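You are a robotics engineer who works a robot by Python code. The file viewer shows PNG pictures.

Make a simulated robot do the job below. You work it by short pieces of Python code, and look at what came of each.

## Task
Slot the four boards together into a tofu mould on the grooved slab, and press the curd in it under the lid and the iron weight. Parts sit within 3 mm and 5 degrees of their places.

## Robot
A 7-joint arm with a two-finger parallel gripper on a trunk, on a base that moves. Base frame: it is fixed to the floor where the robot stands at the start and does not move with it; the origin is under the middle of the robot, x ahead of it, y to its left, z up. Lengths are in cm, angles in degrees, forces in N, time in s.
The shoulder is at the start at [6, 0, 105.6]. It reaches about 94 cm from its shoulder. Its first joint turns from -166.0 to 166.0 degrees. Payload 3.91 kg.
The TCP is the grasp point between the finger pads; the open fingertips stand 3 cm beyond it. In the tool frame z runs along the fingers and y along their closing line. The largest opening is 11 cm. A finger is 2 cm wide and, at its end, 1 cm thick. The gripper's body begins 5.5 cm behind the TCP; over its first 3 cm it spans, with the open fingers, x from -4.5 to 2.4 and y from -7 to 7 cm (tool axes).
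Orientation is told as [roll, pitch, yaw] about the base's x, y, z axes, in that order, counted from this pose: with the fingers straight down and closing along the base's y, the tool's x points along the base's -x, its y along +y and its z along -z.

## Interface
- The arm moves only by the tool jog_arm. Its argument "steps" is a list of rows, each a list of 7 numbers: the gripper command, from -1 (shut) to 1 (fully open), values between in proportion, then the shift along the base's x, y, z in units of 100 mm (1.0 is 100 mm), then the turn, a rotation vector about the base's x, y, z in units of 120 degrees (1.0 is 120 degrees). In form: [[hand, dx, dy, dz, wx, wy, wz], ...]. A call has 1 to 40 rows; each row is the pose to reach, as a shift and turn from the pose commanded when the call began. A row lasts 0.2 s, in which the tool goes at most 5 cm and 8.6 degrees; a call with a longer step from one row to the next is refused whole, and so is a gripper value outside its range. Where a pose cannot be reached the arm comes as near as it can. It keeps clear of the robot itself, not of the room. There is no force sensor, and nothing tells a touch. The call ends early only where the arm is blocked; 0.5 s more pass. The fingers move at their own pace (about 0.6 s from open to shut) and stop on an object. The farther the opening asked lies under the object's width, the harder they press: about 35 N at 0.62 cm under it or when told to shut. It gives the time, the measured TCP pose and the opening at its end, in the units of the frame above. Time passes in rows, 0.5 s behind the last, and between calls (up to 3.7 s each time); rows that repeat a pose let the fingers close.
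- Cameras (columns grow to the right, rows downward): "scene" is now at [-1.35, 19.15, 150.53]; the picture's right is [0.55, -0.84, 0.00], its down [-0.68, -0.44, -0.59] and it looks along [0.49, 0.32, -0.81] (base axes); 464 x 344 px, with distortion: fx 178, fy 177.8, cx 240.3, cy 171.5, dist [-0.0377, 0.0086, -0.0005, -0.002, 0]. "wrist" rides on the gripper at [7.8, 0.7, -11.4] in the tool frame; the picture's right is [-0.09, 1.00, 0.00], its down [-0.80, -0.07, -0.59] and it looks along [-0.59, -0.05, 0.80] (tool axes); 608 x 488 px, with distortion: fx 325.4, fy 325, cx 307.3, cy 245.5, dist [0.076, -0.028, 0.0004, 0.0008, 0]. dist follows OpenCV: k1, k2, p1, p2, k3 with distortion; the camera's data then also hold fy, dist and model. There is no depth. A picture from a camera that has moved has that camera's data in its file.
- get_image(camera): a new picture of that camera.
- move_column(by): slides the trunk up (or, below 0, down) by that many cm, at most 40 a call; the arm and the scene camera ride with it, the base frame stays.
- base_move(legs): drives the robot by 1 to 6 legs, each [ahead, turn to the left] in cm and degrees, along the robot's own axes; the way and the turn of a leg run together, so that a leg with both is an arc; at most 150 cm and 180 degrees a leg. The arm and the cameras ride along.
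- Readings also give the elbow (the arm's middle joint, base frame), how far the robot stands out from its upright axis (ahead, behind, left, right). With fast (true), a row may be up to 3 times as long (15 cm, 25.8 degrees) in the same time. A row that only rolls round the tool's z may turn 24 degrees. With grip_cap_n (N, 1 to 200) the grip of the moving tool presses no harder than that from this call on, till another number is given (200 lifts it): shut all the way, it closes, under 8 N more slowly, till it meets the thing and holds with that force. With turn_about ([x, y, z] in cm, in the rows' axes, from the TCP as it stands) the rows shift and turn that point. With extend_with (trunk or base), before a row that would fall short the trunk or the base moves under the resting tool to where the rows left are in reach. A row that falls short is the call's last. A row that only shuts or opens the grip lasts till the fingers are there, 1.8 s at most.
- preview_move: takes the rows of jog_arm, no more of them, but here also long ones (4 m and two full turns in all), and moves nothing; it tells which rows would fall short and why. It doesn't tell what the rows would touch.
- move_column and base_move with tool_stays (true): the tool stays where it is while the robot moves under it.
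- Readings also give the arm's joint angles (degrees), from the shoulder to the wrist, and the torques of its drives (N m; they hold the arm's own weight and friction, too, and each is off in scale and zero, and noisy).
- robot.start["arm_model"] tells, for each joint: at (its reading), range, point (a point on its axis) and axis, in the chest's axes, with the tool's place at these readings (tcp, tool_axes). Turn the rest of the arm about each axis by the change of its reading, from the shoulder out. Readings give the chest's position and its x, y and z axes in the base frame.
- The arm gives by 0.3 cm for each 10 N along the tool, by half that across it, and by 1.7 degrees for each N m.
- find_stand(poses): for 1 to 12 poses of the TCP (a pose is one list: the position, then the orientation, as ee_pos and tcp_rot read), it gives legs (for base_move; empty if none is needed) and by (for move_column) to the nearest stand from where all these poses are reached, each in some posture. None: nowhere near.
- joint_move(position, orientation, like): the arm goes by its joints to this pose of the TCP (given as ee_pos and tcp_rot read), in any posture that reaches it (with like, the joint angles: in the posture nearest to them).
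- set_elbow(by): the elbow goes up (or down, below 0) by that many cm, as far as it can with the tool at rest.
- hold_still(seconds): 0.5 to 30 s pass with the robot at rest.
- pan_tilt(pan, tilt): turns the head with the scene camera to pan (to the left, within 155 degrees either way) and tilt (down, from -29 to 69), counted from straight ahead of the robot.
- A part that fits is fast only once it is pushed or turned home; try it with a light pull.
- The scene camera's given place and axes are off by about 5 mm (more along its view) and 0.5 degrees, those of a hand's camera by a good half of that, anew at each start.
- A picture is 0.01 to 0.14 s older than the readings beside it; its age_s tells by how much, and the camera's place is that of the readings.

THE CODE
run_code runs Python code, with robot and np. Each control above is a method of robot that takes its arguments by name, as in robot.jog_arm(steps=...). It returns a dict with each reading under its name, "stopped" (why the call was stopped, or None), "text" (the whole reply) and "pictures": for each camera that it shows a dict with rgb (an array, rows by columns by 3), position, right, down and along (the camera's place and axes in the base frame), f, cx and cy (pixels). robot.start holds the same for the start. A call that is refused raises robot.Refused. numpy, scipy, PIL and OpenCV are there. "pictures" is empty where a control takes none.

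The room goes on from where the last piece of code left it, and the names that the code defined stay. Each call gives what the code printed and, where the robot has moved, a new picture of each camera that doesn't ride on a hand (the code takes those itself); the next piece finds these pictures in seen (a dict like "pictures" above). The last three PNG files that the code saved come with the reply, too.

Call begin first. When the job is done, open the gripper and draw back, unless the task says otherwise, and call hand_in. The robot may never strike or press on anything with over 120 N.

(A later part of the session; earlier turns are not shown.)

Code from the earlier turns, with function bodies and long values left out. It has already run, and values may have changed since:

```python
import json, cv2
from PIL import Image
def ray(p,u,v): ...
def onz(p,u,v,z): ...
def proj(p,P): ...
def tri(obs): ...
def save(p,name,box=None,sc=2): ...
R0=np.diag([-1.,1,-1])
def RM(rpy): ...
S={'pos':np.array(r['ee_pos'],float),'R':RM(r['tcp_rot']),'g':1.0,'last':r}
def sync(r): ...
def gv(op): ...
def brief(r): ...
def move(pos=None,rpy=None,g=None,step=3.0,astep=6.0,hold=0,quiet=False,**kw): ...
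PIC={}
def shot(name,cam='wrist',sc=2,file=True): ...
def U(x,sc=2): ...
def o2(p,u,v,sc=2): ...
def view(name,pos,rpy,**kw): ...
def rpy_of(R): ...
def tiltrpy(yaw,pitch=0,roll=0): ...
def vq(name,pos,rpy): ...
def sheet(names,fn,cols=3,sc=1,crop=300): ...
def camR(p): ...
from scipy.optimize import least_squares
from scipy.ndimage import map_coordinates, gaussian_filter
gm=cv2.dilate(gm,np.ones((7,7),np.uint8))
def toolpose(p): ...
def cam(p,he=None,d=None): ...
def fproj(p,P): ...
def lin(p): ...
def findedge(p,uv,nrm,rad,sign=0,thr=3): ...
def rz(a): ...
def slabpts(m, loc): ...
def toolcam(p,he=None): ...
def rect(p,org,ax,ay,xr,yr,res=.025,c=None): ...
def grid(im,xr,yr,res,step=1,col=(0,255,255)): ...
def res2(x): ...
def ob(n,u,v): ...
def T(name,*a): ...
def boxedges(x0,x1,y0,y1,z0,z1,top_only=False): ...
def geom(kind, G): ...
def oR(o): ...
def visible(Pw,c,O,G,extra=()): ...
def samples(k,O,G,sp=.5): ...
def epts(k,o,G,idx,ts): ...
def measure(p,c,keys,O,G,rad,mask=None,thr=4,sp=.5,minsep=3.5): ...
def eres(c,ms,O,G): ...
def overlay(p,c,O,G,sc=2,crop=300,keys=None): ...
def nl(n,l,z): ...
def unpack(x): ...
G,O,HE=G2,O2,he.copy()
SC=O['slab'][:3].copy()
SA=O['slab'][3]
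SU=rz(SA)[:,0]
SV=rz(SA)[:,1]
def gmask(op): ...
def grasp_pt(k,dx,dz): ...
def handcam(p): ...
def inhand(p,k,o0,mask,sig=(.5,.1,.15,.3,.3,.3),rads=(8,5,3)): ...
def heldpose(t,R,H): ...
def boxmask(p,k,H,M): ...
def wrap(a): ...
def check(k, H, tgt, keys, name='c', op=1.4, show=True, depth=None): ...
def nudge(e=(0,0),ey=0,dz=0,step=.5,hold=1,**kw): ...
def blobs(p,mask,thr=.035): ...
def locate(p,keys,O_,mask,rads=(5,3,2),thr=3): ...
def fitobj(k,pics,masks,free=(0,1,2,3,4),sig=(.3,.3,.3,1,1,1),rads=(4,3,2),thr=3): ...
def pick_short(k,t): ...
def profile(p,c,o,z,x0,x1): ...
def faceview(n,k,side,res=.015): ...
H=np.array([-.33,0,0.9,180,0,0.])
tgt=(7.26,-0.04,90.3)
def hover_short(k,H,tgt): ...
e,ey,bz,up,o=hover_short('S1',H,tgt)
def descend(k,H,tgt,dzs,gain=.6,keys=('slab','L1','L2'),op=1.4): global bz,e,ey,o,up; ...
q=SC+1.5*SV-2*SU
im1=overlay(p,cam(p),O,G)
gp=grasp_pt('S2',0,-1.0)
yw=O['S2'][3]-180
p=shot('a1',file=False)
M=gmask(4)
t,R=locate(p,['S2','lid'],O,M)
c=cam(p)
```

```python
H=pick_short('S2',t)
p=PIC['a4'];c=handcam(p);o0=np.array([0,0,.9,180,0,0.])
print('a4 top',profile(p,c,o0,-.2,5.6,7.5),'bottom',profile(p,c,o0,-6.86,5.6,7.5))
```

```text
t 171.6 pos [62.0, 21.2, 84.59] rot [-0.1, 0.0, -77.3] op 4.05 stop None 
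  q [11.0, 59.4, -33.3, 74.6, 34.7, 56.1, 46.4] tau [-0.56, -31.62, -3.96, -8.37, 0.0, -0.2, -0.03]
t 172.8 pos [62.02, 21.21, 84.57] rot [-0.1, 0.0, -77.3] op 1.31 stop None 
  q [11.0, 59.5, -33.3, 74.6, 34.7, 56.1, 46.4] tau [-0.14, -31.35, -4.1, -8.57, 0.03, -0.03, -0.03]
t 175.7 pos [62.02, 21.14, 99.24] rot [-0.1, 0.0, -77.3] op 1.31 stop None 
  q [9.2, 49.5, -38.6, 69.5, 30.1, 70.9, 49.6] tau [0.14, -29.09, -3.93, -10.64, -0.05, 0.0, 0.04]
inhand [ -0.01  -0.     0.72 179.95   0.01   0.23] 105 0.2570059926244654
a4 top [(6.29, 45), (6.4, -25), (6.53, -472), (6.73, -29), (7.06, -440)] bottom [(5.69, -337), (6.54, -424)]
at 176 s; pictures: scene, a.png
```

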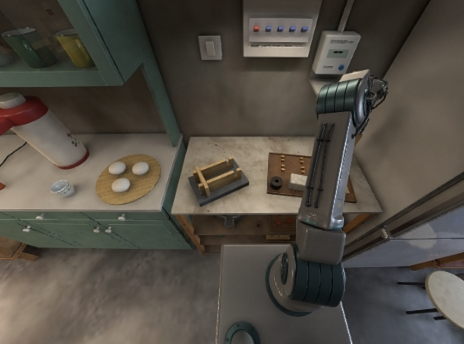

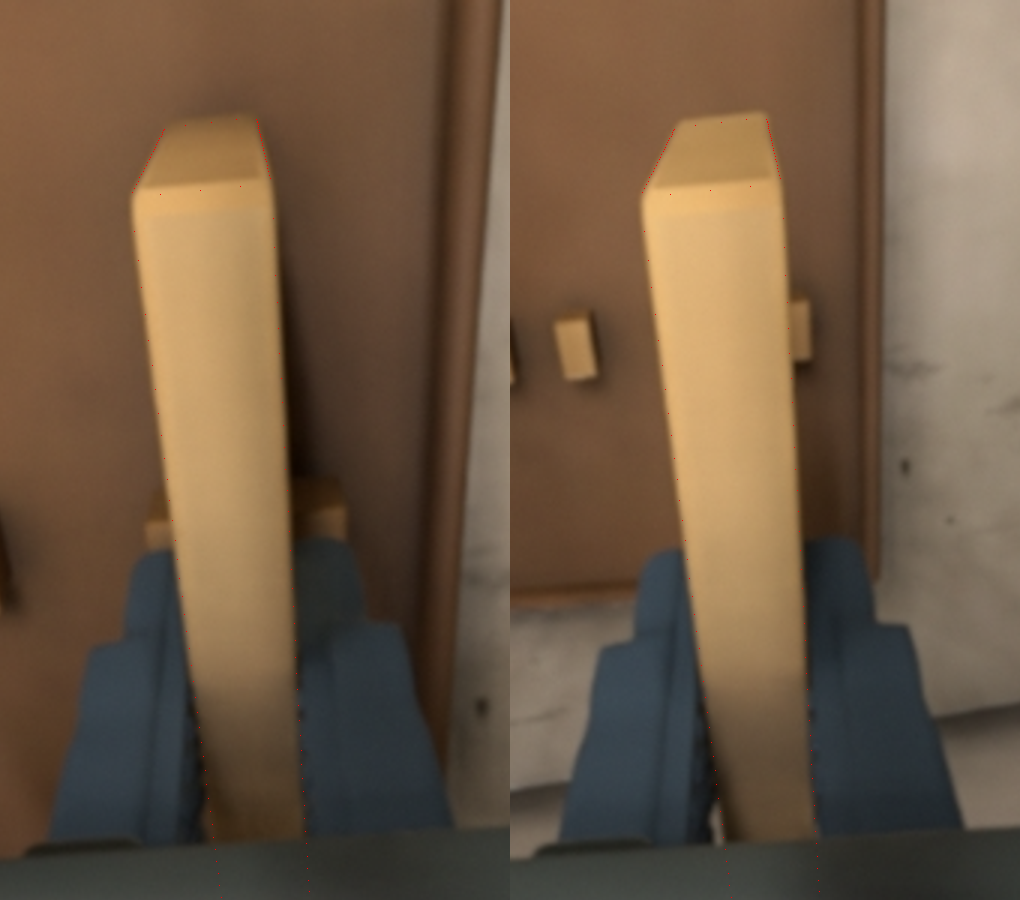

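```python
H=np.array([-.03,0,0.9,180,0,0.])
tgt=(-7.23,-0.06,90.15)
e,ey,bz,up,o=hover_short('S2',H,tgt)
descend('S2',H,tgt,[-.8,-1.2,-.9,-.5])
```

```text
t 181.4 pos [37.17, 66.72, 95.63] rot [-0.1, -0.3, 47.9] op 1.31 stop None 
  q [-30.4, 29.7, -9.1, 102.7, 5.9, 47.9, -9.8] tau [-0.58, -24.28, 0.19, -9.27, 0.02, -0.14, -0.03]
locate d [ 0.02  0.02  0.01 -0.13  0.    0.12] n {'slab': 61, 'L1': 48, 'L2': 51} specks 7 med 0.29 tool [37.16 66.67 95.67] [-0.21 -0.13 48.04]
  err u,v [-0.   -0.21] bottom over slab 8.72 yaw -0.08 lean to u,v [0.21 0.13]
locate d [ 0.02  0.1   0.14 -0.12  0.    0.07] n {'slab': 54, 'L1': 46, 'L2': 52} specks 7 med 0.29 tool [37.   66.52 95.02] [-0.25 -0.15 48.02]
  err u,v [0.02 0.01] bottom over slab 8.06 yaw -0.10 lean to u,v [0.25 0.15]
locate d [-0.04 -0.01 -0.02 -0.14  0.    0.1 ] n {'slab': 53, 'L1': 42, 'L2': 50} specks 5 med 0.25 tool [37.02 66.45 94.48] [-0.24 -0.08 48.01]
  err u,v [-0.04  0.05] bottom over slab 7.53 yaw -0.11 lean to u,v [0.24 0.08]
locate d [ 0.04  0.01  0.04 -0.1  -0.03  0.08] n {'slab': 53, 'L1': 42, 'L2': 52} specks 6 med 0.27 tool [37.01 66.46 94.18] [-0.24 -0.13 48.01]
  err u,v [-0.03  0.05] bottom over slab 7.22 yaw -0.12 lean to u,v [0.24 0.13]
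locate d [-0.03 -0.02 -0.01 -0.07 -0.07  0.06] n {'slab': 56, 'L1': 39, 'L2': 50} specks 5 med 0.27 tool [36.96 66.47 93.46] [-0.24 -0.25 47.99]
  err u,v [0.02 0.06] bottom over slab 6.50 yaw -0.13 lean to u,v [0.24 0.25]
  tau [0.1, -24.14, 0.2, -10.07, 0.02, 0.0, -0.08]
locate d [-0.03  0.01  0.07 -0.07 -0.06  0.07] n {'slab': 43, 'L1': 34, 'L2': 48} specks 4 med 0.22 tool [37.05 66.45 92.14] [-0.25 -0.23 47.97]
  err u,v [-0.06  0.02] bottom over slab 5.18 yaw -0.15 lean to u,v [0.25 0.23]
  tau [-0.43, -24.34, 0.52, -9.15, -0.02, -0.11, -0.05]
locate d [ 0.01  0.06 -0.03 -0.08 -0.09  0.02] n {'slab': 44, 'L1': 37, 'L2': 46} specks 4 med 0.2 tool [36.98 66.47 91.22] [-0.22 -0.16 47.95]
  err u,v [-0.    0.05] bottom over slab 4.26 yaw -0.17 lean to u,v [0.22 0.16]
  tau [-0.08, -25.32, -0.15, -8.54, 0.03, -0.1, -0.07]
locate d [ 0.1  -0.01  0.01 -0.09 -0.14  0.03] n {'slab': 43, 'L1': 33, 'L2': 46} specks 3 med 0.2 tool [37.04 66.54 90.69] [-0.26 -0.2  47.99]
  err u,v [-0.   -0.04] bottom over slab 3.74 yaw -0.13 lean to u,v [0.26 0.2 ]
  tau [0.13, -24.51, 0.14, -9.13, 0.0, -0.08, -0.09]
at 187 s; pictures: scene, c.png
```

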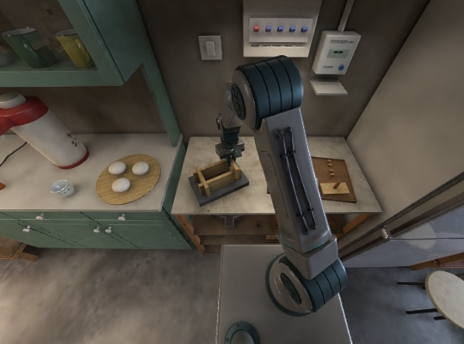

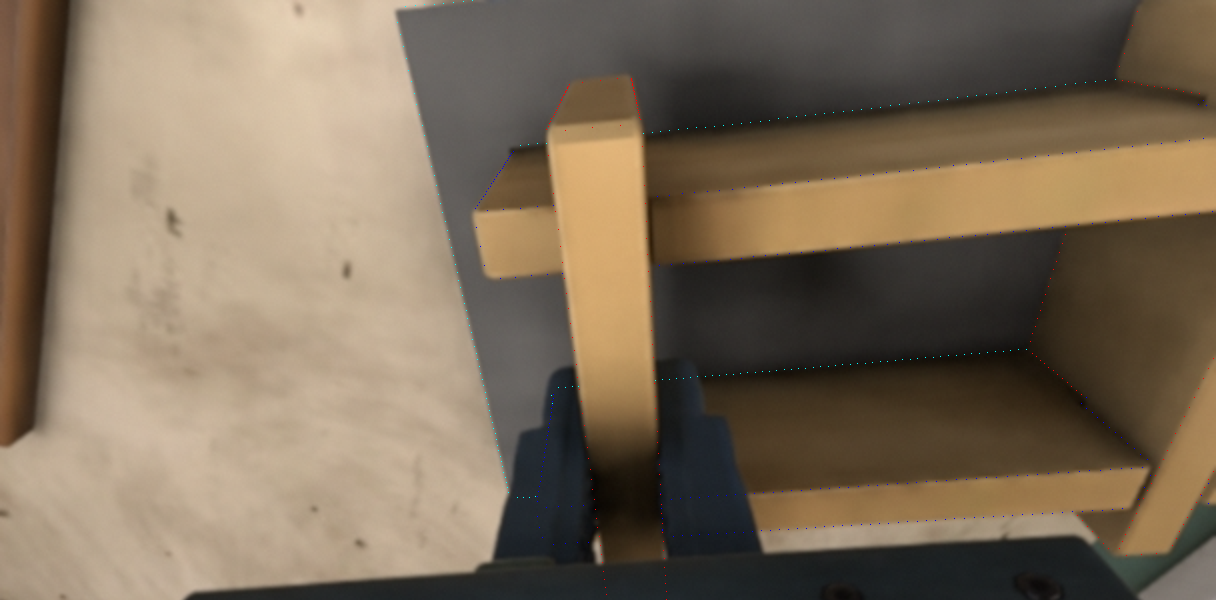

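```python
if descend('S2',H,tgt,[-.3,-.5,-.6,-1,-1],gain=.4):
    descend('S2',H,tgt,[-(bz+.0),-.2],gain=0,keys=('slab',))
brief(S['last']); print(S['pos'])
```

```text
locate d [ 0.09  0.02 -0.06  0.08 -0.1   0.01] n {'slab': 46, 'L1': 36, 'L2': 50} specks 3 med 0.3 tool [37.09 66.55 90.36] [-0.19 -0.3  47.95]
  err u,v [-0.02 -0.09] bottom over slab 3.41 yaw -0.17 lean to u,v [0.19 0.3 ]
  tau [-0.1, -25.14, 0.33, -8.78, 0.11, -0.06, -0.03]
locate d [ 0.02 -0.01  0.01 -0.12 -0.01  0.07] n {'slab': 46, 'L1': 18, 'L2': 45} specks 3 med 0.17 tool [36.99 66.55 89.96] [-0.25 -0.16 48.  ]
  err u,v [ 0.04 -0.01] bottom over slab 3.01 yaw -0.12 lean to u,v [0.25 0.16]
  tau [-0.07, -25.2, 0.68, -8.09, 0.01, -0.11, -0.08]
locate d [-0.   -0.06  0.02 -0.09 -0.04  0.08] n {'slab': 44, 'L1': 20, 'L2': 46} specks 4 med 0.18 tool [37.   66.46 89.43] [-0.17 -0.19 48.  ]
  err u,v [-0.02  0.05] bottom over slab 2.48 yaw -0.12 lean to u,v [0.17 0.19]
  tau [-0.27, -25.31, 0.11, -8.47, 0.0, -0.07, -0.07]
locate d [0.05 0.01 0.03 0.04 0.03 0.03] n {'slab': 51, 'L1': 5, 'L2': 47} specks 3 med 0.17 tool [37.   66.48 88.4 ] [-0.07 -0.19 47.94]
  err u,v [0.01 0.03] bottom over slab 1.45 yaw -0.18 lean to u,v [0.07 0.19]
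  tau [0.18, -24.87, -0.02, -7.99, 0.03, -0.16, 0.01]
locate d [-0.03 -0.    0.02  0.11  0.01  0.04] n {'slab': 50, 'L1': 3, 'L2': 47} specks 2 med 0.21 tool [37.02 66.52 87.28] [-0.08 -0.26 47.92]
  err u,v [ 0.02 -0.02] bottom over slab 0.33 yaw -0.20 lean to u,v [0.08 0.26]
  tau [-0.2, -25.39, 0.38, -7.8, 0.01, -0.13, -0.08]
locate d [0.04 0.   0.09 0.02 0.01 0.01] n {'slab': 52} specks 3 med 0.13 tool [36.99 66.55 87.12] [-0.11 -0.19 47.95]
  err u,v [ 0.06 -0.01] bottom over slab 0.16 yaw -0.17 lean to u,v [0.11 0.19]
  tau [0.09, -25.8, 0.57, -8.26, 0.03, -0.08, -0.04]
locate d [ 0.02  0.02  0.    0.02  0.01 -0.14] n {'slab': 48} specks 2 med 0.14 tool [37.   66.58 87.06] [-0.1  -0.05 48.08]
  err u,v [ 0.07 -0.03] bottom over slab 0.11 yaw -0.04 lean to u,v [0.1  0.05]
  tau [0.2, -23.29, 0.46, -7.71, -0.07, -0.15, -0.14]
t 191.9 pos [36.94, 66.52, 87.06] rot [-0.1, 0.0, 48.2] op 1.31 stop None 
  q [-29.0, 38.2, -7.1, 105.1, 7.2, 37.1, -11.0] tau [0.2, -23.29, 0.46, -7.71, -0.07, -0.15, -0.14]
[36.97 66.53 86.82]
at 192 s; pictures: scene, c.png
```

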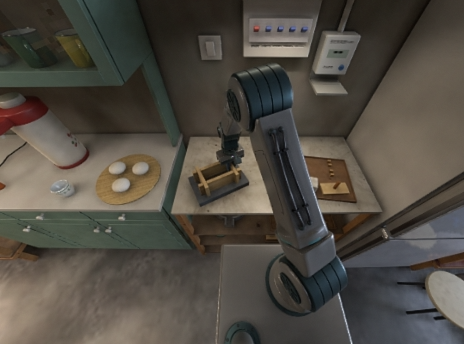

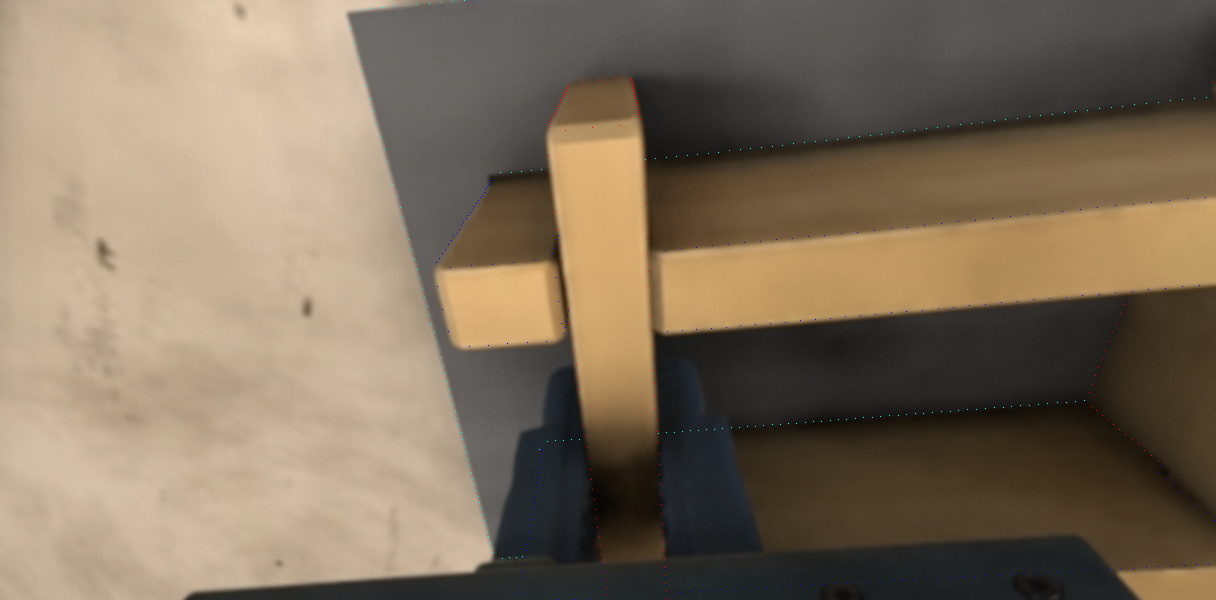

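```python
nudge(dz=.18,quiet=True)
move(g=gv(4),hold=2,quiet=True)
O['S2']=np.r_[o[:2],87.86,o[3],0,0]
nudge(dz=5,step=1.2,quiet=True);nudge(dz=8,step=2.5,quiet=True)
q=SC+1.5*SV
move([q[0],q[1],100],[0,0,SA-90],g=1,hold=2,quiet=True)
p=shot('m4',file=False);cam(p);locate(p,['slab'],O,gm)
q=SC+3*SU
move([q[0],q[1],101],[0,0,SA-180],g=1,hold=2,quiet=True)
p=shot('m5',file=False);cam(p);locate(p,['slab'],O,gm)
for k in('L1','L2','S1','S2'): O[k]=fitobj(k,[PIC['m4'],PIC['m5']],[gm,gm],free=range(6),sig=(.1,.1,.2,.3,.5,.5))
save(np.vstack([overlay(PIC[n],cam(PIC[n]),O,G) for n in('m4','m5')]),'a.png',sc=1)
cc=O['curd'][:3]
move([cc[0],cc[1],101],[0,0,-83.5],quiet=True)
vq('c1',[cc[0],cc[1],92],[0,0,-83.5])
vq('c2',[cc[0]-1,cc[1],92],[0,0,6.5])
vq('c3',[cc[0]-5,cc[1]-.5,91],[0,-10,6.5])
sheet(['c1','c2','c3'],'b.png',cols=2,sc=1.5)
```

```text
locate d [ 0.03  0.03  0.04  0.    0.02 -0.05] n {'slab': 128} specks 11 med 0.4 tool [30.67 70.2  99.95] [-0.22  0.04 48.17]
locate d [ 0.01 -0.04  0.06 -0.16 -0.03  0.07] n {'slab': 116} specks 11 med 0.18 tool [ 29.35  73.28 101.08] [  0.1   -0.2  -42.24]
L1 [ 34.21  74.24  88.01 137.93  -0.34   0.16] u,v,h [ 0.05 -3.93  7.01] n 205 med 0.21
L2 [ 28.98  68.46  88.08 137.81  -0.77   0.27] u,v,h [0.07 3.86 7.08] n 250 med 0.19
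S1 [  26.31   76.07   88.03 -131.74   -0.21   -0.16] u,v,h [ 7.14 -0.    7.03] n 260 med 0.37
S2 [  37.02   66.45   87.97 -131.79   -0.03   -0.09] u,v,h [-7.26 -0.03  6.98] n 217 med 0.16
c1 [42.95, 33.14, 92.15] [0.1, -0.1, -83.2] [-14.1, 29.6, -39.4, 119.8, 29.0, 40.1, 58.6]
c2 [41.87, 33.18, 92.1] [0.0, -0.2, 6.7] [4.3, 24.0, -16.5, 121.8, 11.4, 35.5, -15.7]
c3 [37.92, 32.52, 90.93] [0.0, -10.2, 6.6] [8.6, 17.8, -12.2, 136.0, 17.0, 17.1, -22.6]
at 210 s; pictures: scene, a.png, b.png
```

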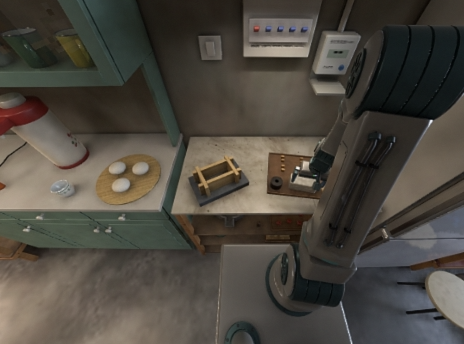

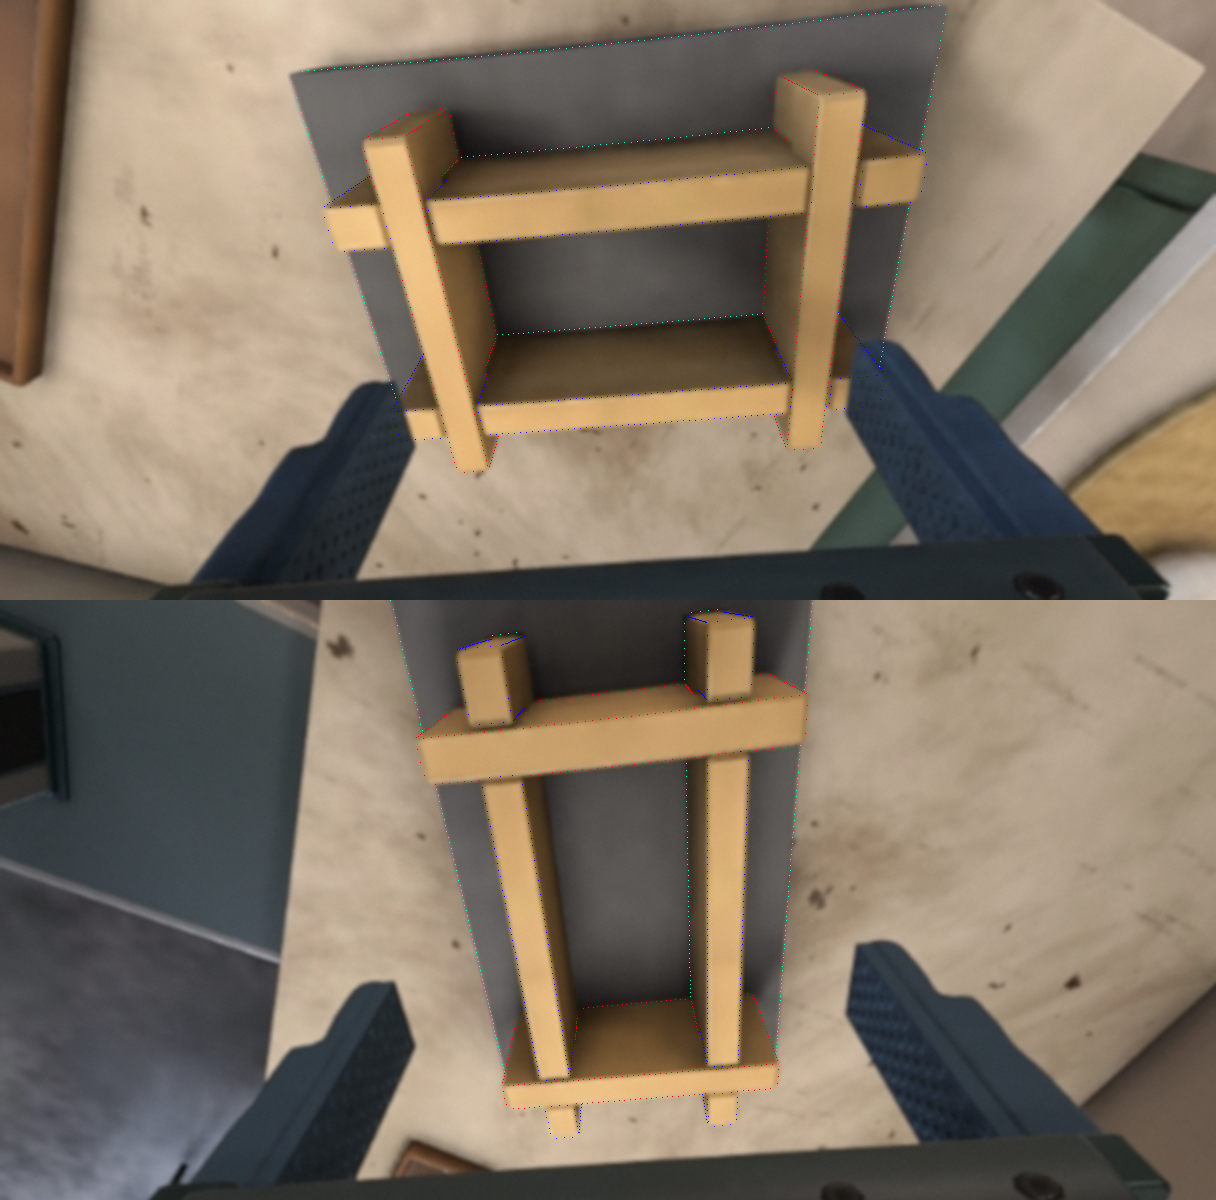

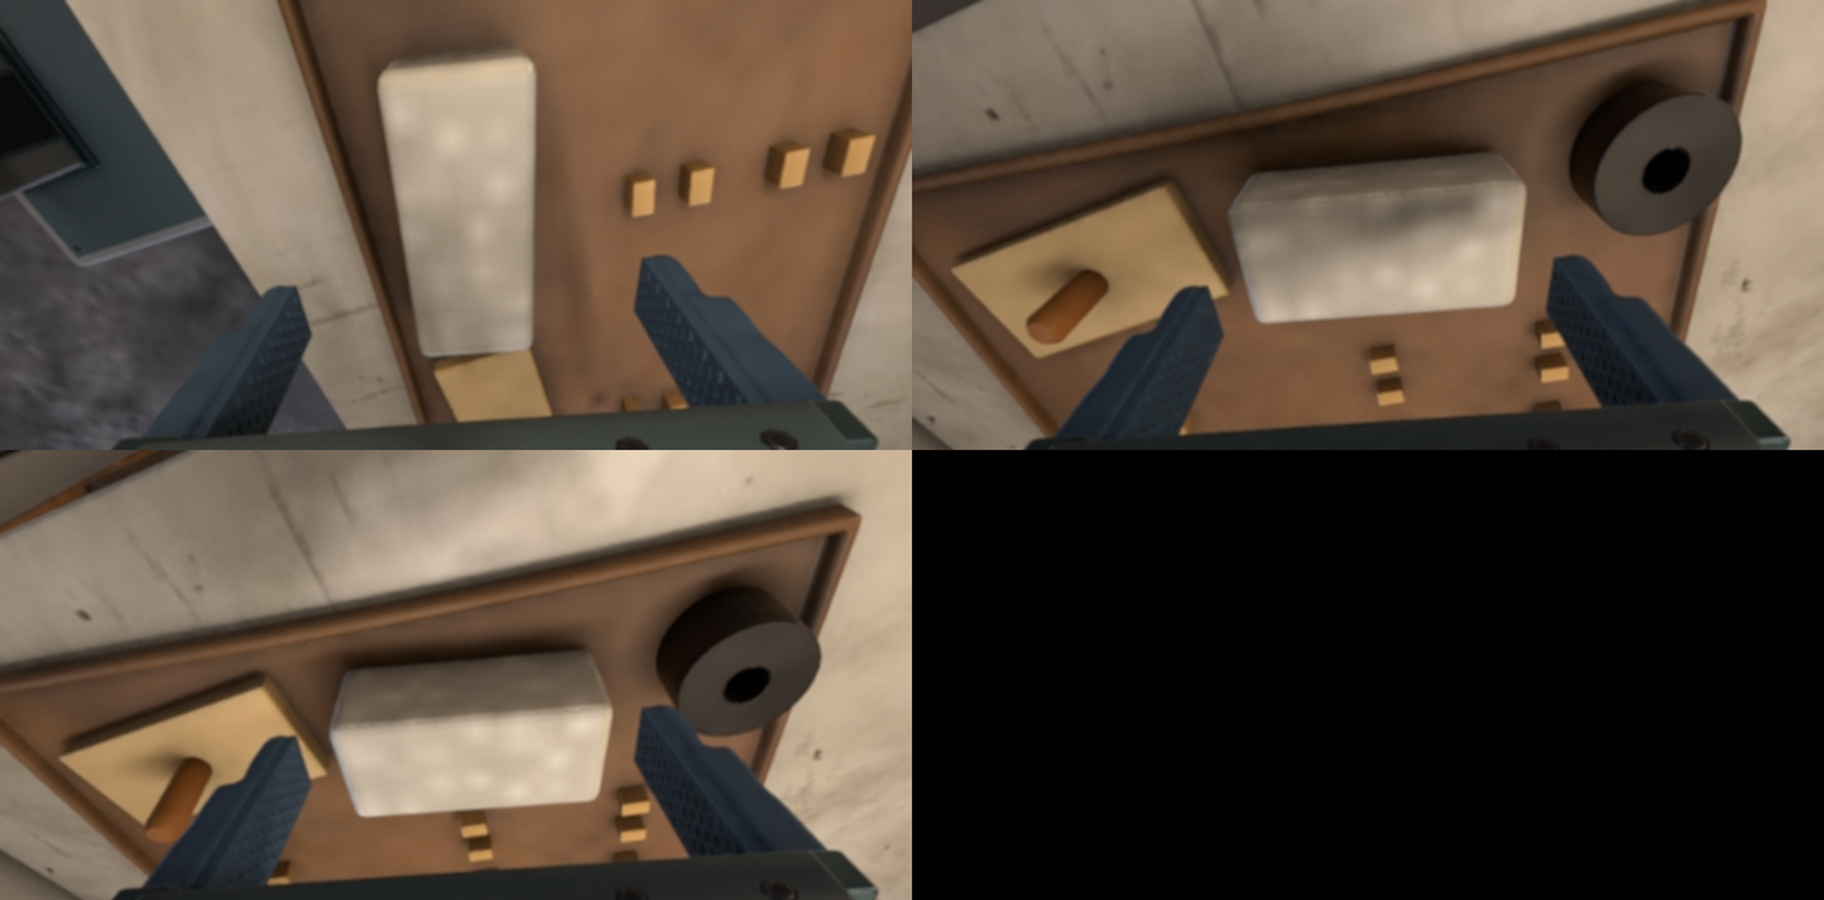

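```python
from scipy.spatial import ConvexHull
_d=np.array([[np.cos(a)*np.cos(b),np.sin(a)*np.cos(b),np.sin(b)] for a in np.radians(np.arange(0,91,15)) for b in np.radians(np.arange(0,91,15))])
_sg=np.array([[a,b,c] for a in(-1,1) for b in(-1,1) for c in(-1,1)])
def rbox(x):  # x,y,ztop,yaw,L,W,H,r
    h=np.array([x[4],x[5],x[6]])/2-x[7]
    Pp=(_sg[:,None]*(h+x[7]*_d)[None]).reshape(-1,3)-np.array([0,0,x[6]/2])
    return Pp@rz(x[3]).T+x[:3]
_a=np.radians(np.arange(0,360,6))
def cyl(x):  # x,y,ztop,r,h
    return np.vstack([np.c_[x[0]+x[3]*np.cos(_a),x[1]+x[3]*np.sin(_a),0*_a+x[2]-z] for z in(0,x[4])])
def silobs(p,c,Pw,mask,rad,sign,thr,step=4):
    if '_g' not in p: p['_g']=gaussian_filter(p['rgb'].astype(float).mean(2),.6)
    Q=Pw[((Pw-c['position'])@c['along'])>0.5*np.linalg.norm(Pw-c['position'],axis=1)]
    if len(Q)<len(Pw): return np.zeros((0,6))
    uv=fproj(c,Pw);hv=ConvexHull(uv).vertices;L=[];s_=np.arange(-rad-1,rad+1.01,.25);acc=0
    for i,j in zip(hv,np.roll(hv,-1)):
        l=np.linalg.norm(uv[j]-uv[i]);tn=(uv[j]-uv[i])/l;nr=np.array([tn[1],-tn[0]])
        ss=np.arange(step-acc,l,step);acc=(acc+l)%step
        for t in ss/l:
            q=fproj(c,Pw[i]+(Pw[j]-Pw[i])*t)[0]
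            if not(6<q[0]<601 and 6<q[1]<480) or mask[int(q[1]),int(q[0])]: continue
            pts=q+s_[None,:,None]*nr+np.array([-1,0,1])[:,None,None]*tn
            g=np.gradient(gaussian_filter(map_coordinates(p['_g'],[pts[...,1],pts[...,0]],order=1).mean(0),2),.25);g=g*sign if sign else np.abs(g)
            a=np.argmax(g)
            if a<3 or a>len(g)-4 or g[a]<thr: continue
            w=np.clip(g-.7*g[a],0,None);w[np.abs(s_-s_[a])>1.5]=0
            L.append(np.r_[i,j,t,q+nr*(w@s_/w.sum()),nr])
    return np.array(L).reshape(-1,7)
def silfit(fn,x0,sig,cams,masks,sign,thr=4,rads=(6,4,3,2)):
    x=np.array(x0,float);x0=x.copy()
    for rad in rads:
        Pw=fn(x);ob_=[silobs(c,c,Pw,M,rad,sign,thr) for c,M in zip(cams,masks)]
        def f(x):
            Pw=fn(x);out=[(x-x0)/np.array(sig)]
            for c,o in zip(cams,ob_):
                if len(o):
                    a=Pw[o[:,0].astype(int)];b=Pw[o[:,1].astype(int)]
                    out.append(((fproj(c,a+(b-a)*o[:,2:3])-o[:,3:5])*o[:,5:7]).sum(1)/.7)
            return np.concatenate(out)
        so=least_squares(f,x,loss='cauchy',f_scale=1.5);x=so.x
    print(x,[len(o) for o in ob_],'med %.2f'%np.median(np.abs(so.fun)));return x
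def drawsil(c,Pws,sc=2,crop=300):
    im=np.array(Image.fromarray(c['rgb']).resize((608*sc,488*sc),Image.BICUBIC))
    for Pw in Pws:
        uv=fproj(c,Pw);hv=ConvexHull(uv).vertices
        for i,j in zip(hv,np.roll(hv,-1)):
            n=int(np.linalg.norm(uv[j]-uv[i])/3)+1
            for u,v in (fproj(c,Pw[i]+(Pw[j]-Pw[i])*(np.arange(n)/n)[:,None])+.5)*sc-.5:
                if abs(u)<5000 and abs(v)<5000: cv2.circle(im,(int(round(u)),int(round(v))),1,(0,255,255),-1)
    return im[:crop*sc]
for n in('c1','c2','c3'):
    cam(PIC[n]);locate(PIC[n],['lid'],O,gm)
vs=['t5','t6','t9','t7','c1','c2','c3','t10','t1','t3']
CU=silfit(rbox,[42.95,33.04,83.65,96.5,12.4,5.7,5.1,.4],[1,1,1,5,1,1,1,.3],[cam(PIC[n]) for n in vs],[gm]*10,-1)
vs=['t5','t6','t7','c2','c3','s9']
WT=silfit(cyl,[39.54,44.88,81.95,3,3.3],[1,1,1,1,1],[cam(PIC[n]) for n in vs],[gm]*10,1,thr=3)
vs=['t5','t6','t10','t8','c2','c3','t4','t1']
PG=silfit(cyl,[46.36,18.18,84.8,.8,5],[1,1,1,1,1],[cam(PIC[n]) for n in vs],[gm]*10,1,thr=3)
vs=['t5','t6','t10','t8','c2','c3','t4','t1']
LD=silfit(rbox,[46.36,18.18,79.89,111.8,12.6,6,1.2,.1],[1,1,1,5,1,1,1,.05],[cam(PIC[n]) for n in vs],[gm]*10,-1)
save(np.vstack([np.hstack([drawsil(cam(PIC[n]),[rbox(CU),cyl(WT),cyl(PG),rbox(LD)] if n!='c1' else [rbox(CU),rbox(LD)]) for n in row]) for row in(['c1','c2'],['c3','t5'])]),'a.png',sc=.8)
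```

```text
locate d [-0.08 -0.02 -0.01 -0.    0.03 -0.03] n {'lid': 19} specks 0 med 0.16 tool [42.83 33.05 92.15] [  0.09  -0.08 -83.3 ]
locate d [ 0.03 -0.07 -0.02 -0.04 -0.01 -0.05] n {'lid': 53} specks 1 med 0.12 tool [41.87 33.04 92.08] [-0.05 -0.17  6.59]
locate d [-0.02  0.02 -0.04  0.06  0.03 -0.01] n {'lid': 38} specks 1 med 0.05 tool [37.87 32.5  90.95] [  0.06 -10.17   6.55]
[42.88 33.09 84.03 96.4  12.26  5.66  5.4   0.56] [106, 102, 91, 39, 137, 136, 129, 50, 63, 84] med 0.25
[39.43 44.86 82.18  2.78  3.45] [57, 47, 45, 72, 63, 43] med 0.32
[46.36 18.2  84.65  0.78  4.61] [22, 29, 21, 14, 38, 20, 32, 38] med 0.16
[ 46.36  18.19  79.99 111.8   12.58   5.97   0.21   0.13] [95, 93, 88, 72, 91, 64, 70, 57] med 0.13
at 210 s; pictures: a.png
```

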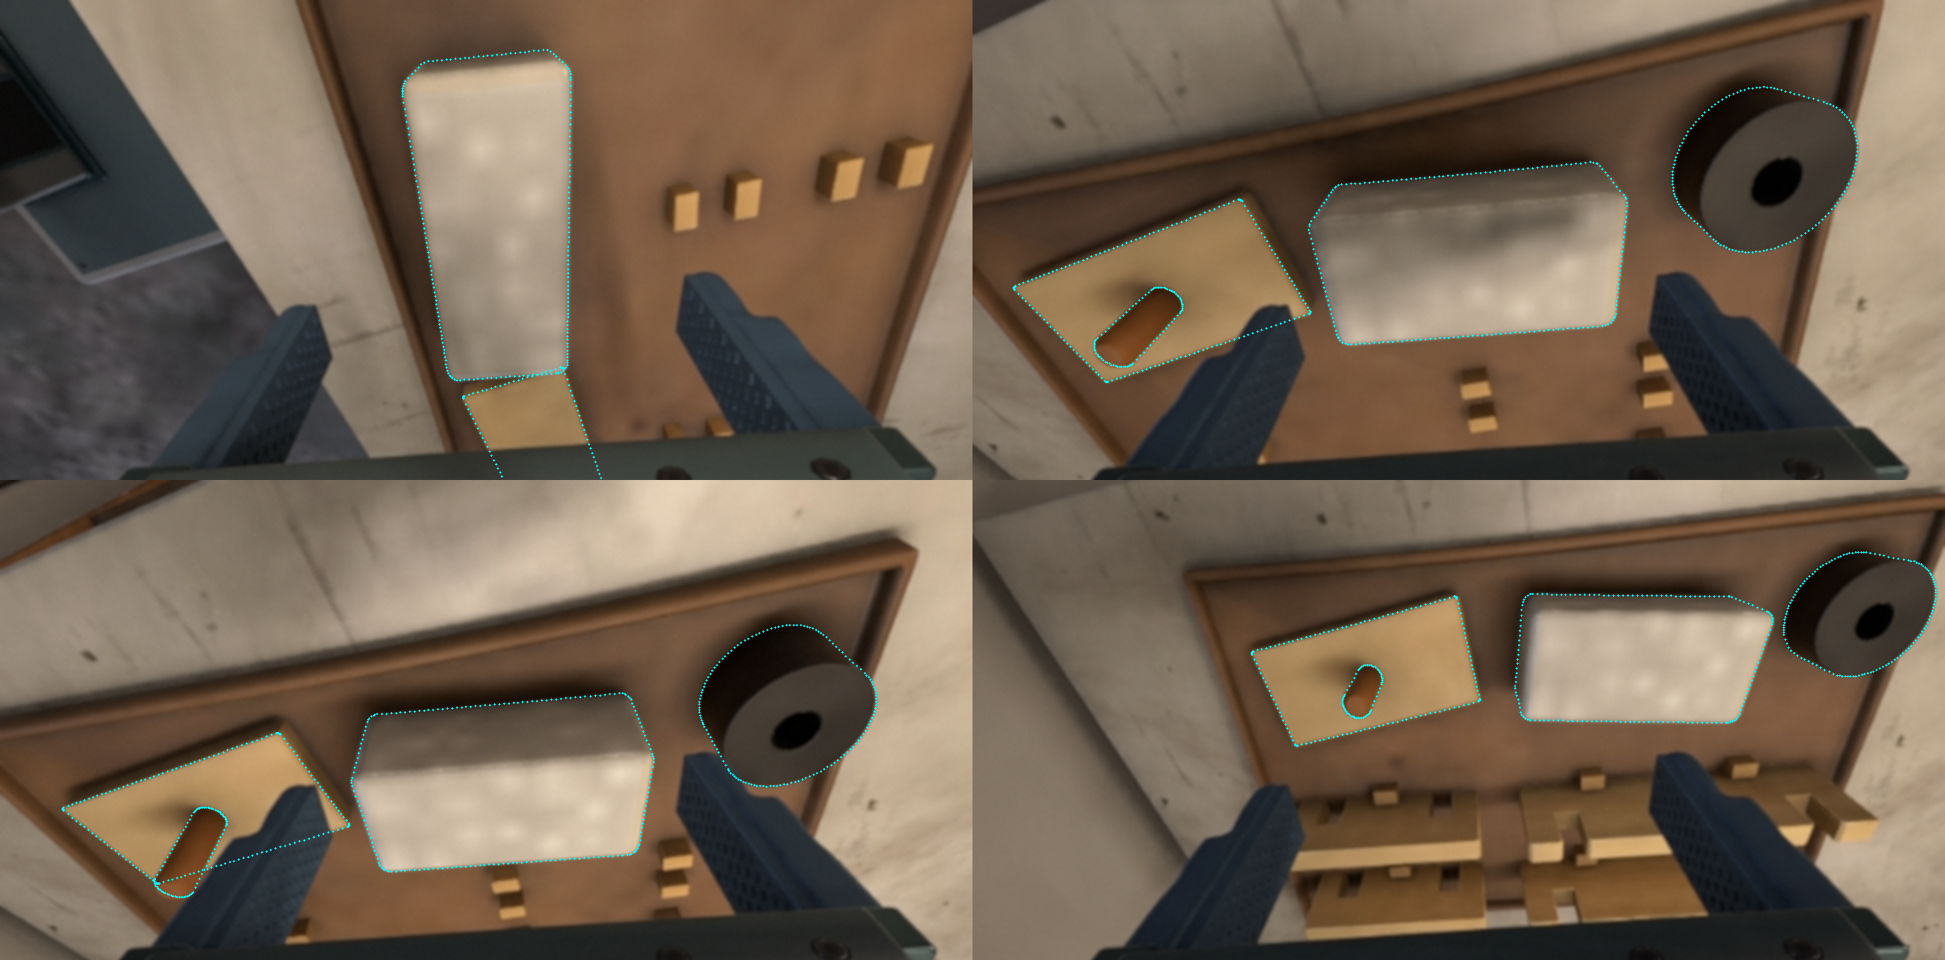

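```python
O['curd']=np.r_[CU[:4],0,0];G.update(curdL=12.2,curdW=5.6,curdH=5.4,lidH=1.4)
yw=CU[3]-180
move([CU[0],CU[1],95],[0,0,yw],g=gv(8.5),quiet=True)
move([CU[0],CU[1],89],step=1.5,hold=1)
p=shot('c4',file=False);c=cam(p)
X=silfit(rbox,CU,[1,1,.05,3,.02,.02,.02,.02],[c],[gmask(8.5)],-1)
t=c['_tp'][0];print('tool',t,'curd-tool',X[:3]-t)
d=X[:3]-t
move([S['pos'][0]+d[0],S['pos'][1]+d[1],85.75],step=1,hold=1)
p=shot('c5',file=False)
save(np.vstack([drawsil(c,[rbox(X)]),drawsil(cam(p),[rbox(X)])]),'a.png',sc=1)
```

```text
t 215.2 pos [43.06, 33.11, 89.01] rot [-0.2, -0.2, -83.6] op 8.49 stop None 
  q [-11.8, 33.5, -36.8, 120.2, 33.4, 36.8, 55.2] tau [-0.76, -20.83, -1.95, -6.49, 0.11, -0.14, 0.05]
[42.91 32.78 83.53 96.33 11.89  5.66  5.39  0.05] [148] med 0.15
tool [42.98 33.07 89.02] curd-tool [-0.06 -0.29 -5.49]
t 216.4 pos [42.93, 32.99, 85.99] rot [-0.2, -0.2, -83.6] op 8.49 stop None 
  q [-8.5, 36.8, -33.1, 120.9, 37.0, 32.8, 51.9] tau [-0.48, -21.25, -2.31, -6.23, -0.06, -0.11, 0.01]
at 216 s; pictures: scene, a.png
```

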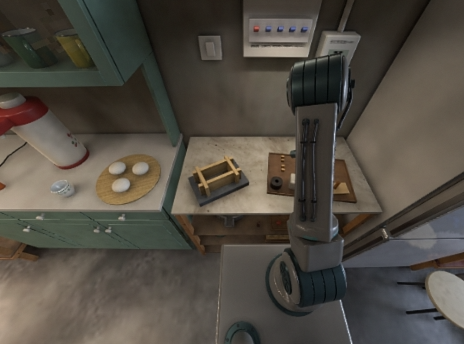

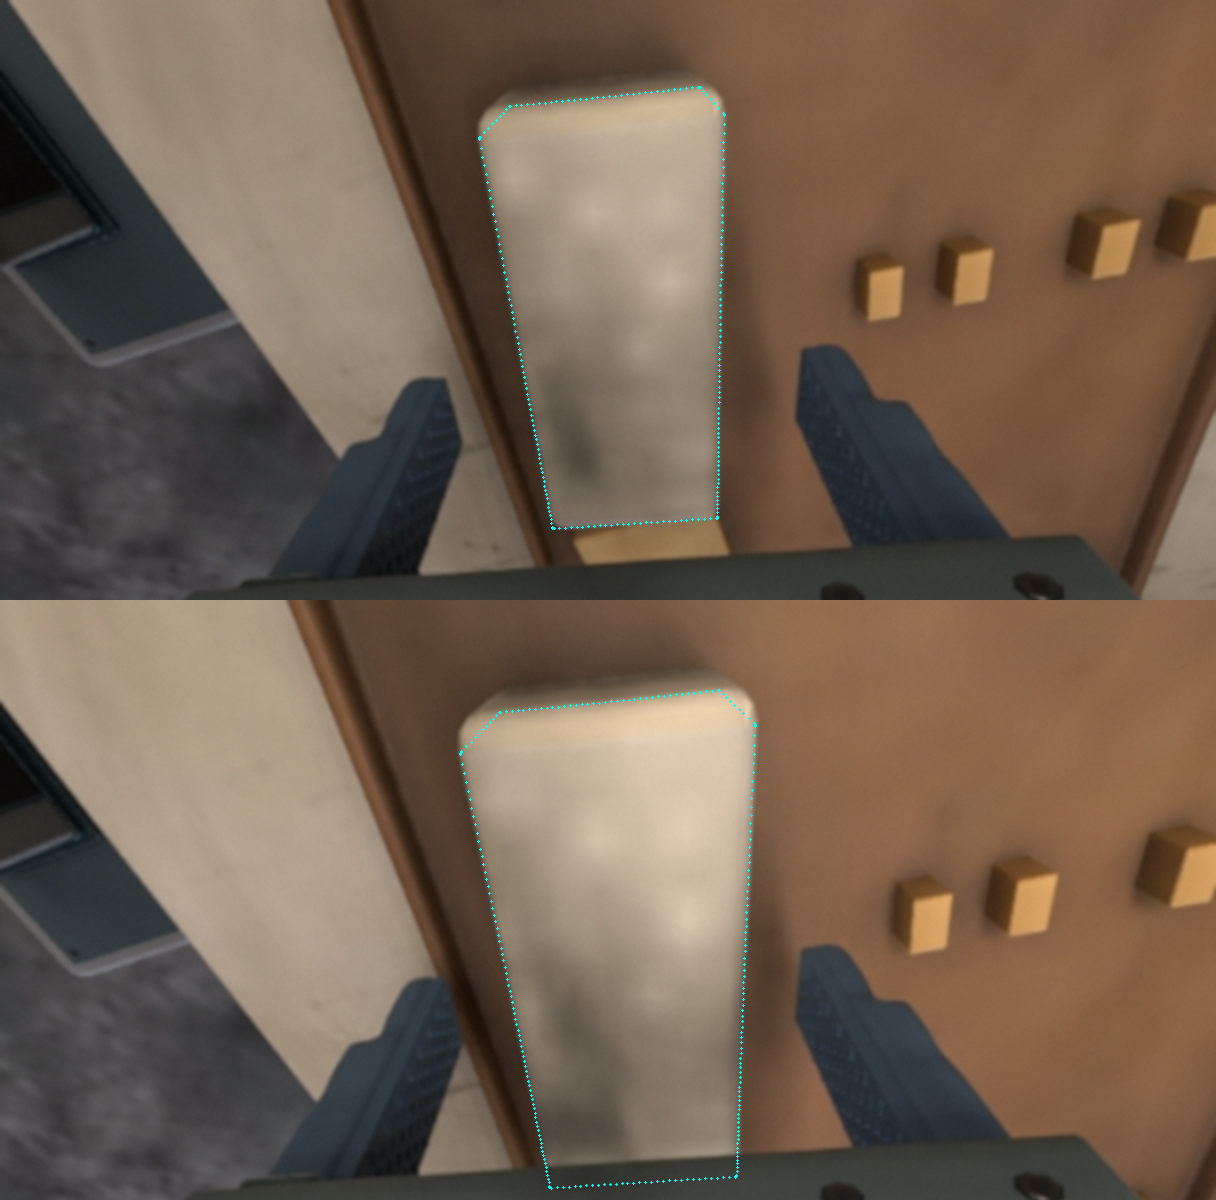

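```python
move(S['pos']+np.array([-.03,.08,-.17]),step=1,hold=1)
move(g=gv(6.6),hold=1,quiet=True)
r=move(g=-1,hold=5,grip_cap_n=8)
p=shot('c5',file=False);cam(p);t5,R5=p['_tp'];print(t5)
Ru=R5@R0.T;HC=np.r_[Ru.T@(CU[:3]-t5),CU[3]-rpy_of(Ru)[2],CU[4:]];print(HC)
nudge(dz=1.2,step=.3,hold=3)
p2=shot('c6',file=False)
save(np.vstack([drawsil(handcam(p),[rbox(HC)]),drawsil(handcam(p2),[rbox(HC)])]),'a.png',sc=1)
```

```text
t 216.9 pos [42.86, 33.0, 85.71] rot [-0.1, -0.2, -83.6] op 8.49 stop None 
  q [-8.5, 37.0, -32.8, 120.9, 37.2, 32.5, 51.8] tau [-0.53, -21.58, -2.33, -5.93, -0.01, -0.15, 0.0]
t 219.9 pos [42.87, 33.01, 85.7] rot [0.0, -0.1, -83.6] op 5.69 stop None 
  q [-8.5, 36.9, -32.8, 121.0, 37.3, 32.2, 51.7] tau [-0.05, -19.91, -2.62, -3.84, -0.21, 0.23, -0.06]
[42.8  32.88 85.67]
[ -0.2    0.1   -1.64 180.    12.26   5.66   5.4    0.56]
t 221.8 pos [42.9, 32.97, 86.85] rot [-0.1, -0.1, -83.6] op 5.69 stop None 
  q [-9.6, 35.6, -34.2, 120.9, 35.8, 33.7, 52.9] tau [-0.05, -22.55, -2.35, -7.88, 0.09, -0.03, -0.07]
at 222 s; pictures: scene, a.png
```

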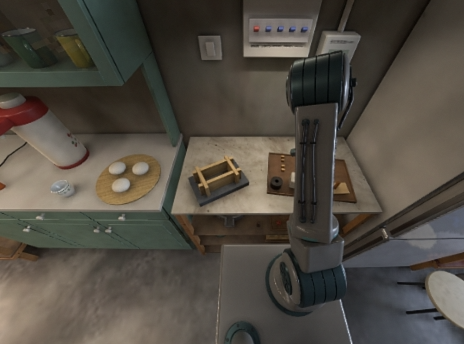

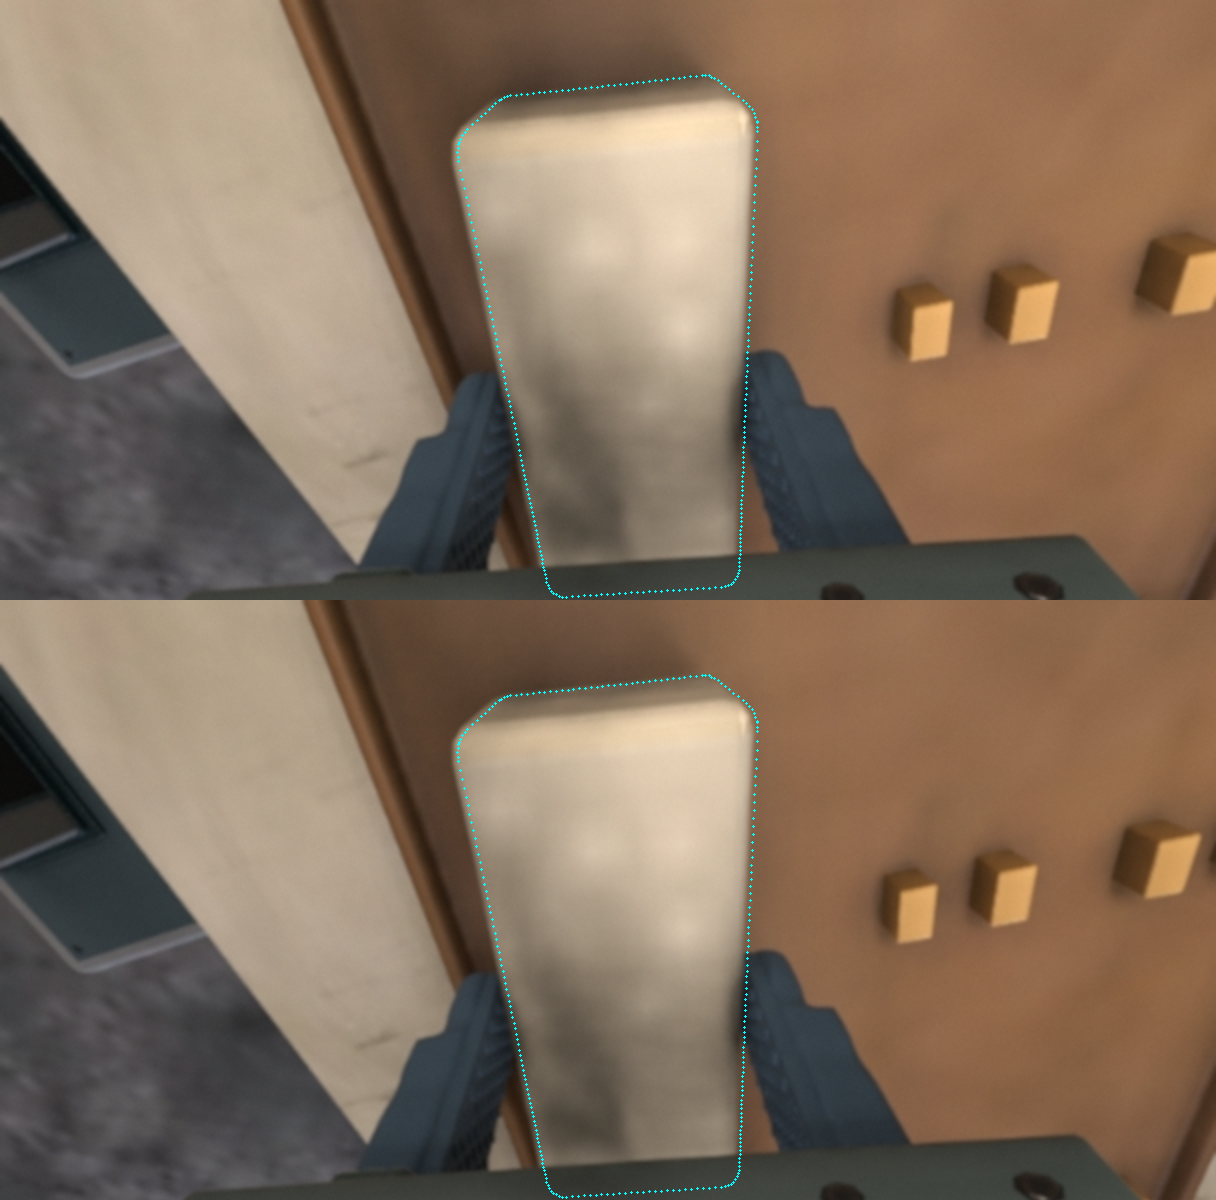

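```python
robot.hold_still(seconds=4)
p3=shot('c7',file=False)
def shift(pa,pb,box=(250,70,355,250)):
    a,b=[gaussian_filter(p['rgb'].astype(np.float32).mean(2),1)[box[1]:box[3],box[0]:box[2]] for p in(pa,pb)]
    return np.abs(a/a.mean()-b/b.mean()).mean()
o0=np.array([0,0,-1.64,180,0,0.])
for n in('c6','c7'): print(profile(PIC[n],handcam(PIC[n]),o0,-.3,5,8))
nudge(dz=10.5,step=1,hold=1)
H=np.array([-.2,0,-1.64,180,0,0.])
tgt=(-.06,-.04,-.1);yw=SA-180-.1
tp=SC+tgt[0]*SU+tgt[1]*SV-rz(yw)@np.array([H[0],H[1],0])
move([tp[0],tp[1],97.2],[0,0,yw],step=1.5,astep=2,hold=2)
e,ey,bz,up,o=check('curd',H,tgt,['slab','L1','L2','S1','S2'],op=5.7)
print(profile(PIC['c'],handcam(PIC['c']),o0,-.3,5,8))
save(drawsil(handcam(PIC['c']),[rbox(np.r_[H[:4],CU[4:]])]),'a.png',sc=1)
```

```text
[(5.66, 53), (6.21, -181), (6.34, -478), (6.58, -162), (6.75, -306), (6.85, 31), (6.98, 42), (7.09, 25), (7.19, 35), (7.31, 30), (7.51, 27), (7.9, -1194)]
[(5.19, 25), (5.58, 32), (5.66, 50), (6.08, -77), (6.21, -176), (6.34, -502), (6.59, -161), (6.75, -294), (6.85, 32), (6.95, 33), (7.05, 32), (7.19, 37), (7.32, 25), (7.37, 26), (7.57, 27), (7.9, -1209)]
t 228.5 pos [42.83, 32.88, 97.34] rot [-0.1, -0.1, -83.6] op 5.69 stop None 
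  q [-18.6, 24.2, -44.7, 117.7, 23.0, 47.0, 63.6] tau [0.58, -18.25, -2.11, -10.32, 0.05, -0.14, -0.15]
t 234.5 pos [31.92, 71.11, 97.2] rot [-0.2, -0.1, -42.1] op 5.69 stop None 
  q [-53.5, 30.6, -29.2, 102.5, 18.3, 51.8, 78.0] tau [0.25, -25.68, -1.89, -11.1, 0.07, -0.13, -0.09]
locate d [ 0.02  0.04  0.01 -0.03  0.06  0.06] n {'slab': 46, 'L1': 15, 'L2': 4, 'S1': 22} specks 11 med 0.19 tool [31.85 71.07 97.23] [ -0.2   -0.06 -42.09]
  err u,v [-0.06  0.07] bottom over slab 9.19 yaw 0.04 lean to u,v [ 0.06 -0.2 ]
[(5.62, 46), (5.66, 48), (5.87, 64), (6.01, 64), (6.2, -42), (6.26, 33), (6.33, -42), (6.44, 70), (6.56, -26), (6.66, 151), (6.77, -1314), (7.17, 776), (7.31, 66), (7.9, -1189)]
at 234 s; pictures: scene, c.png, a.png
```

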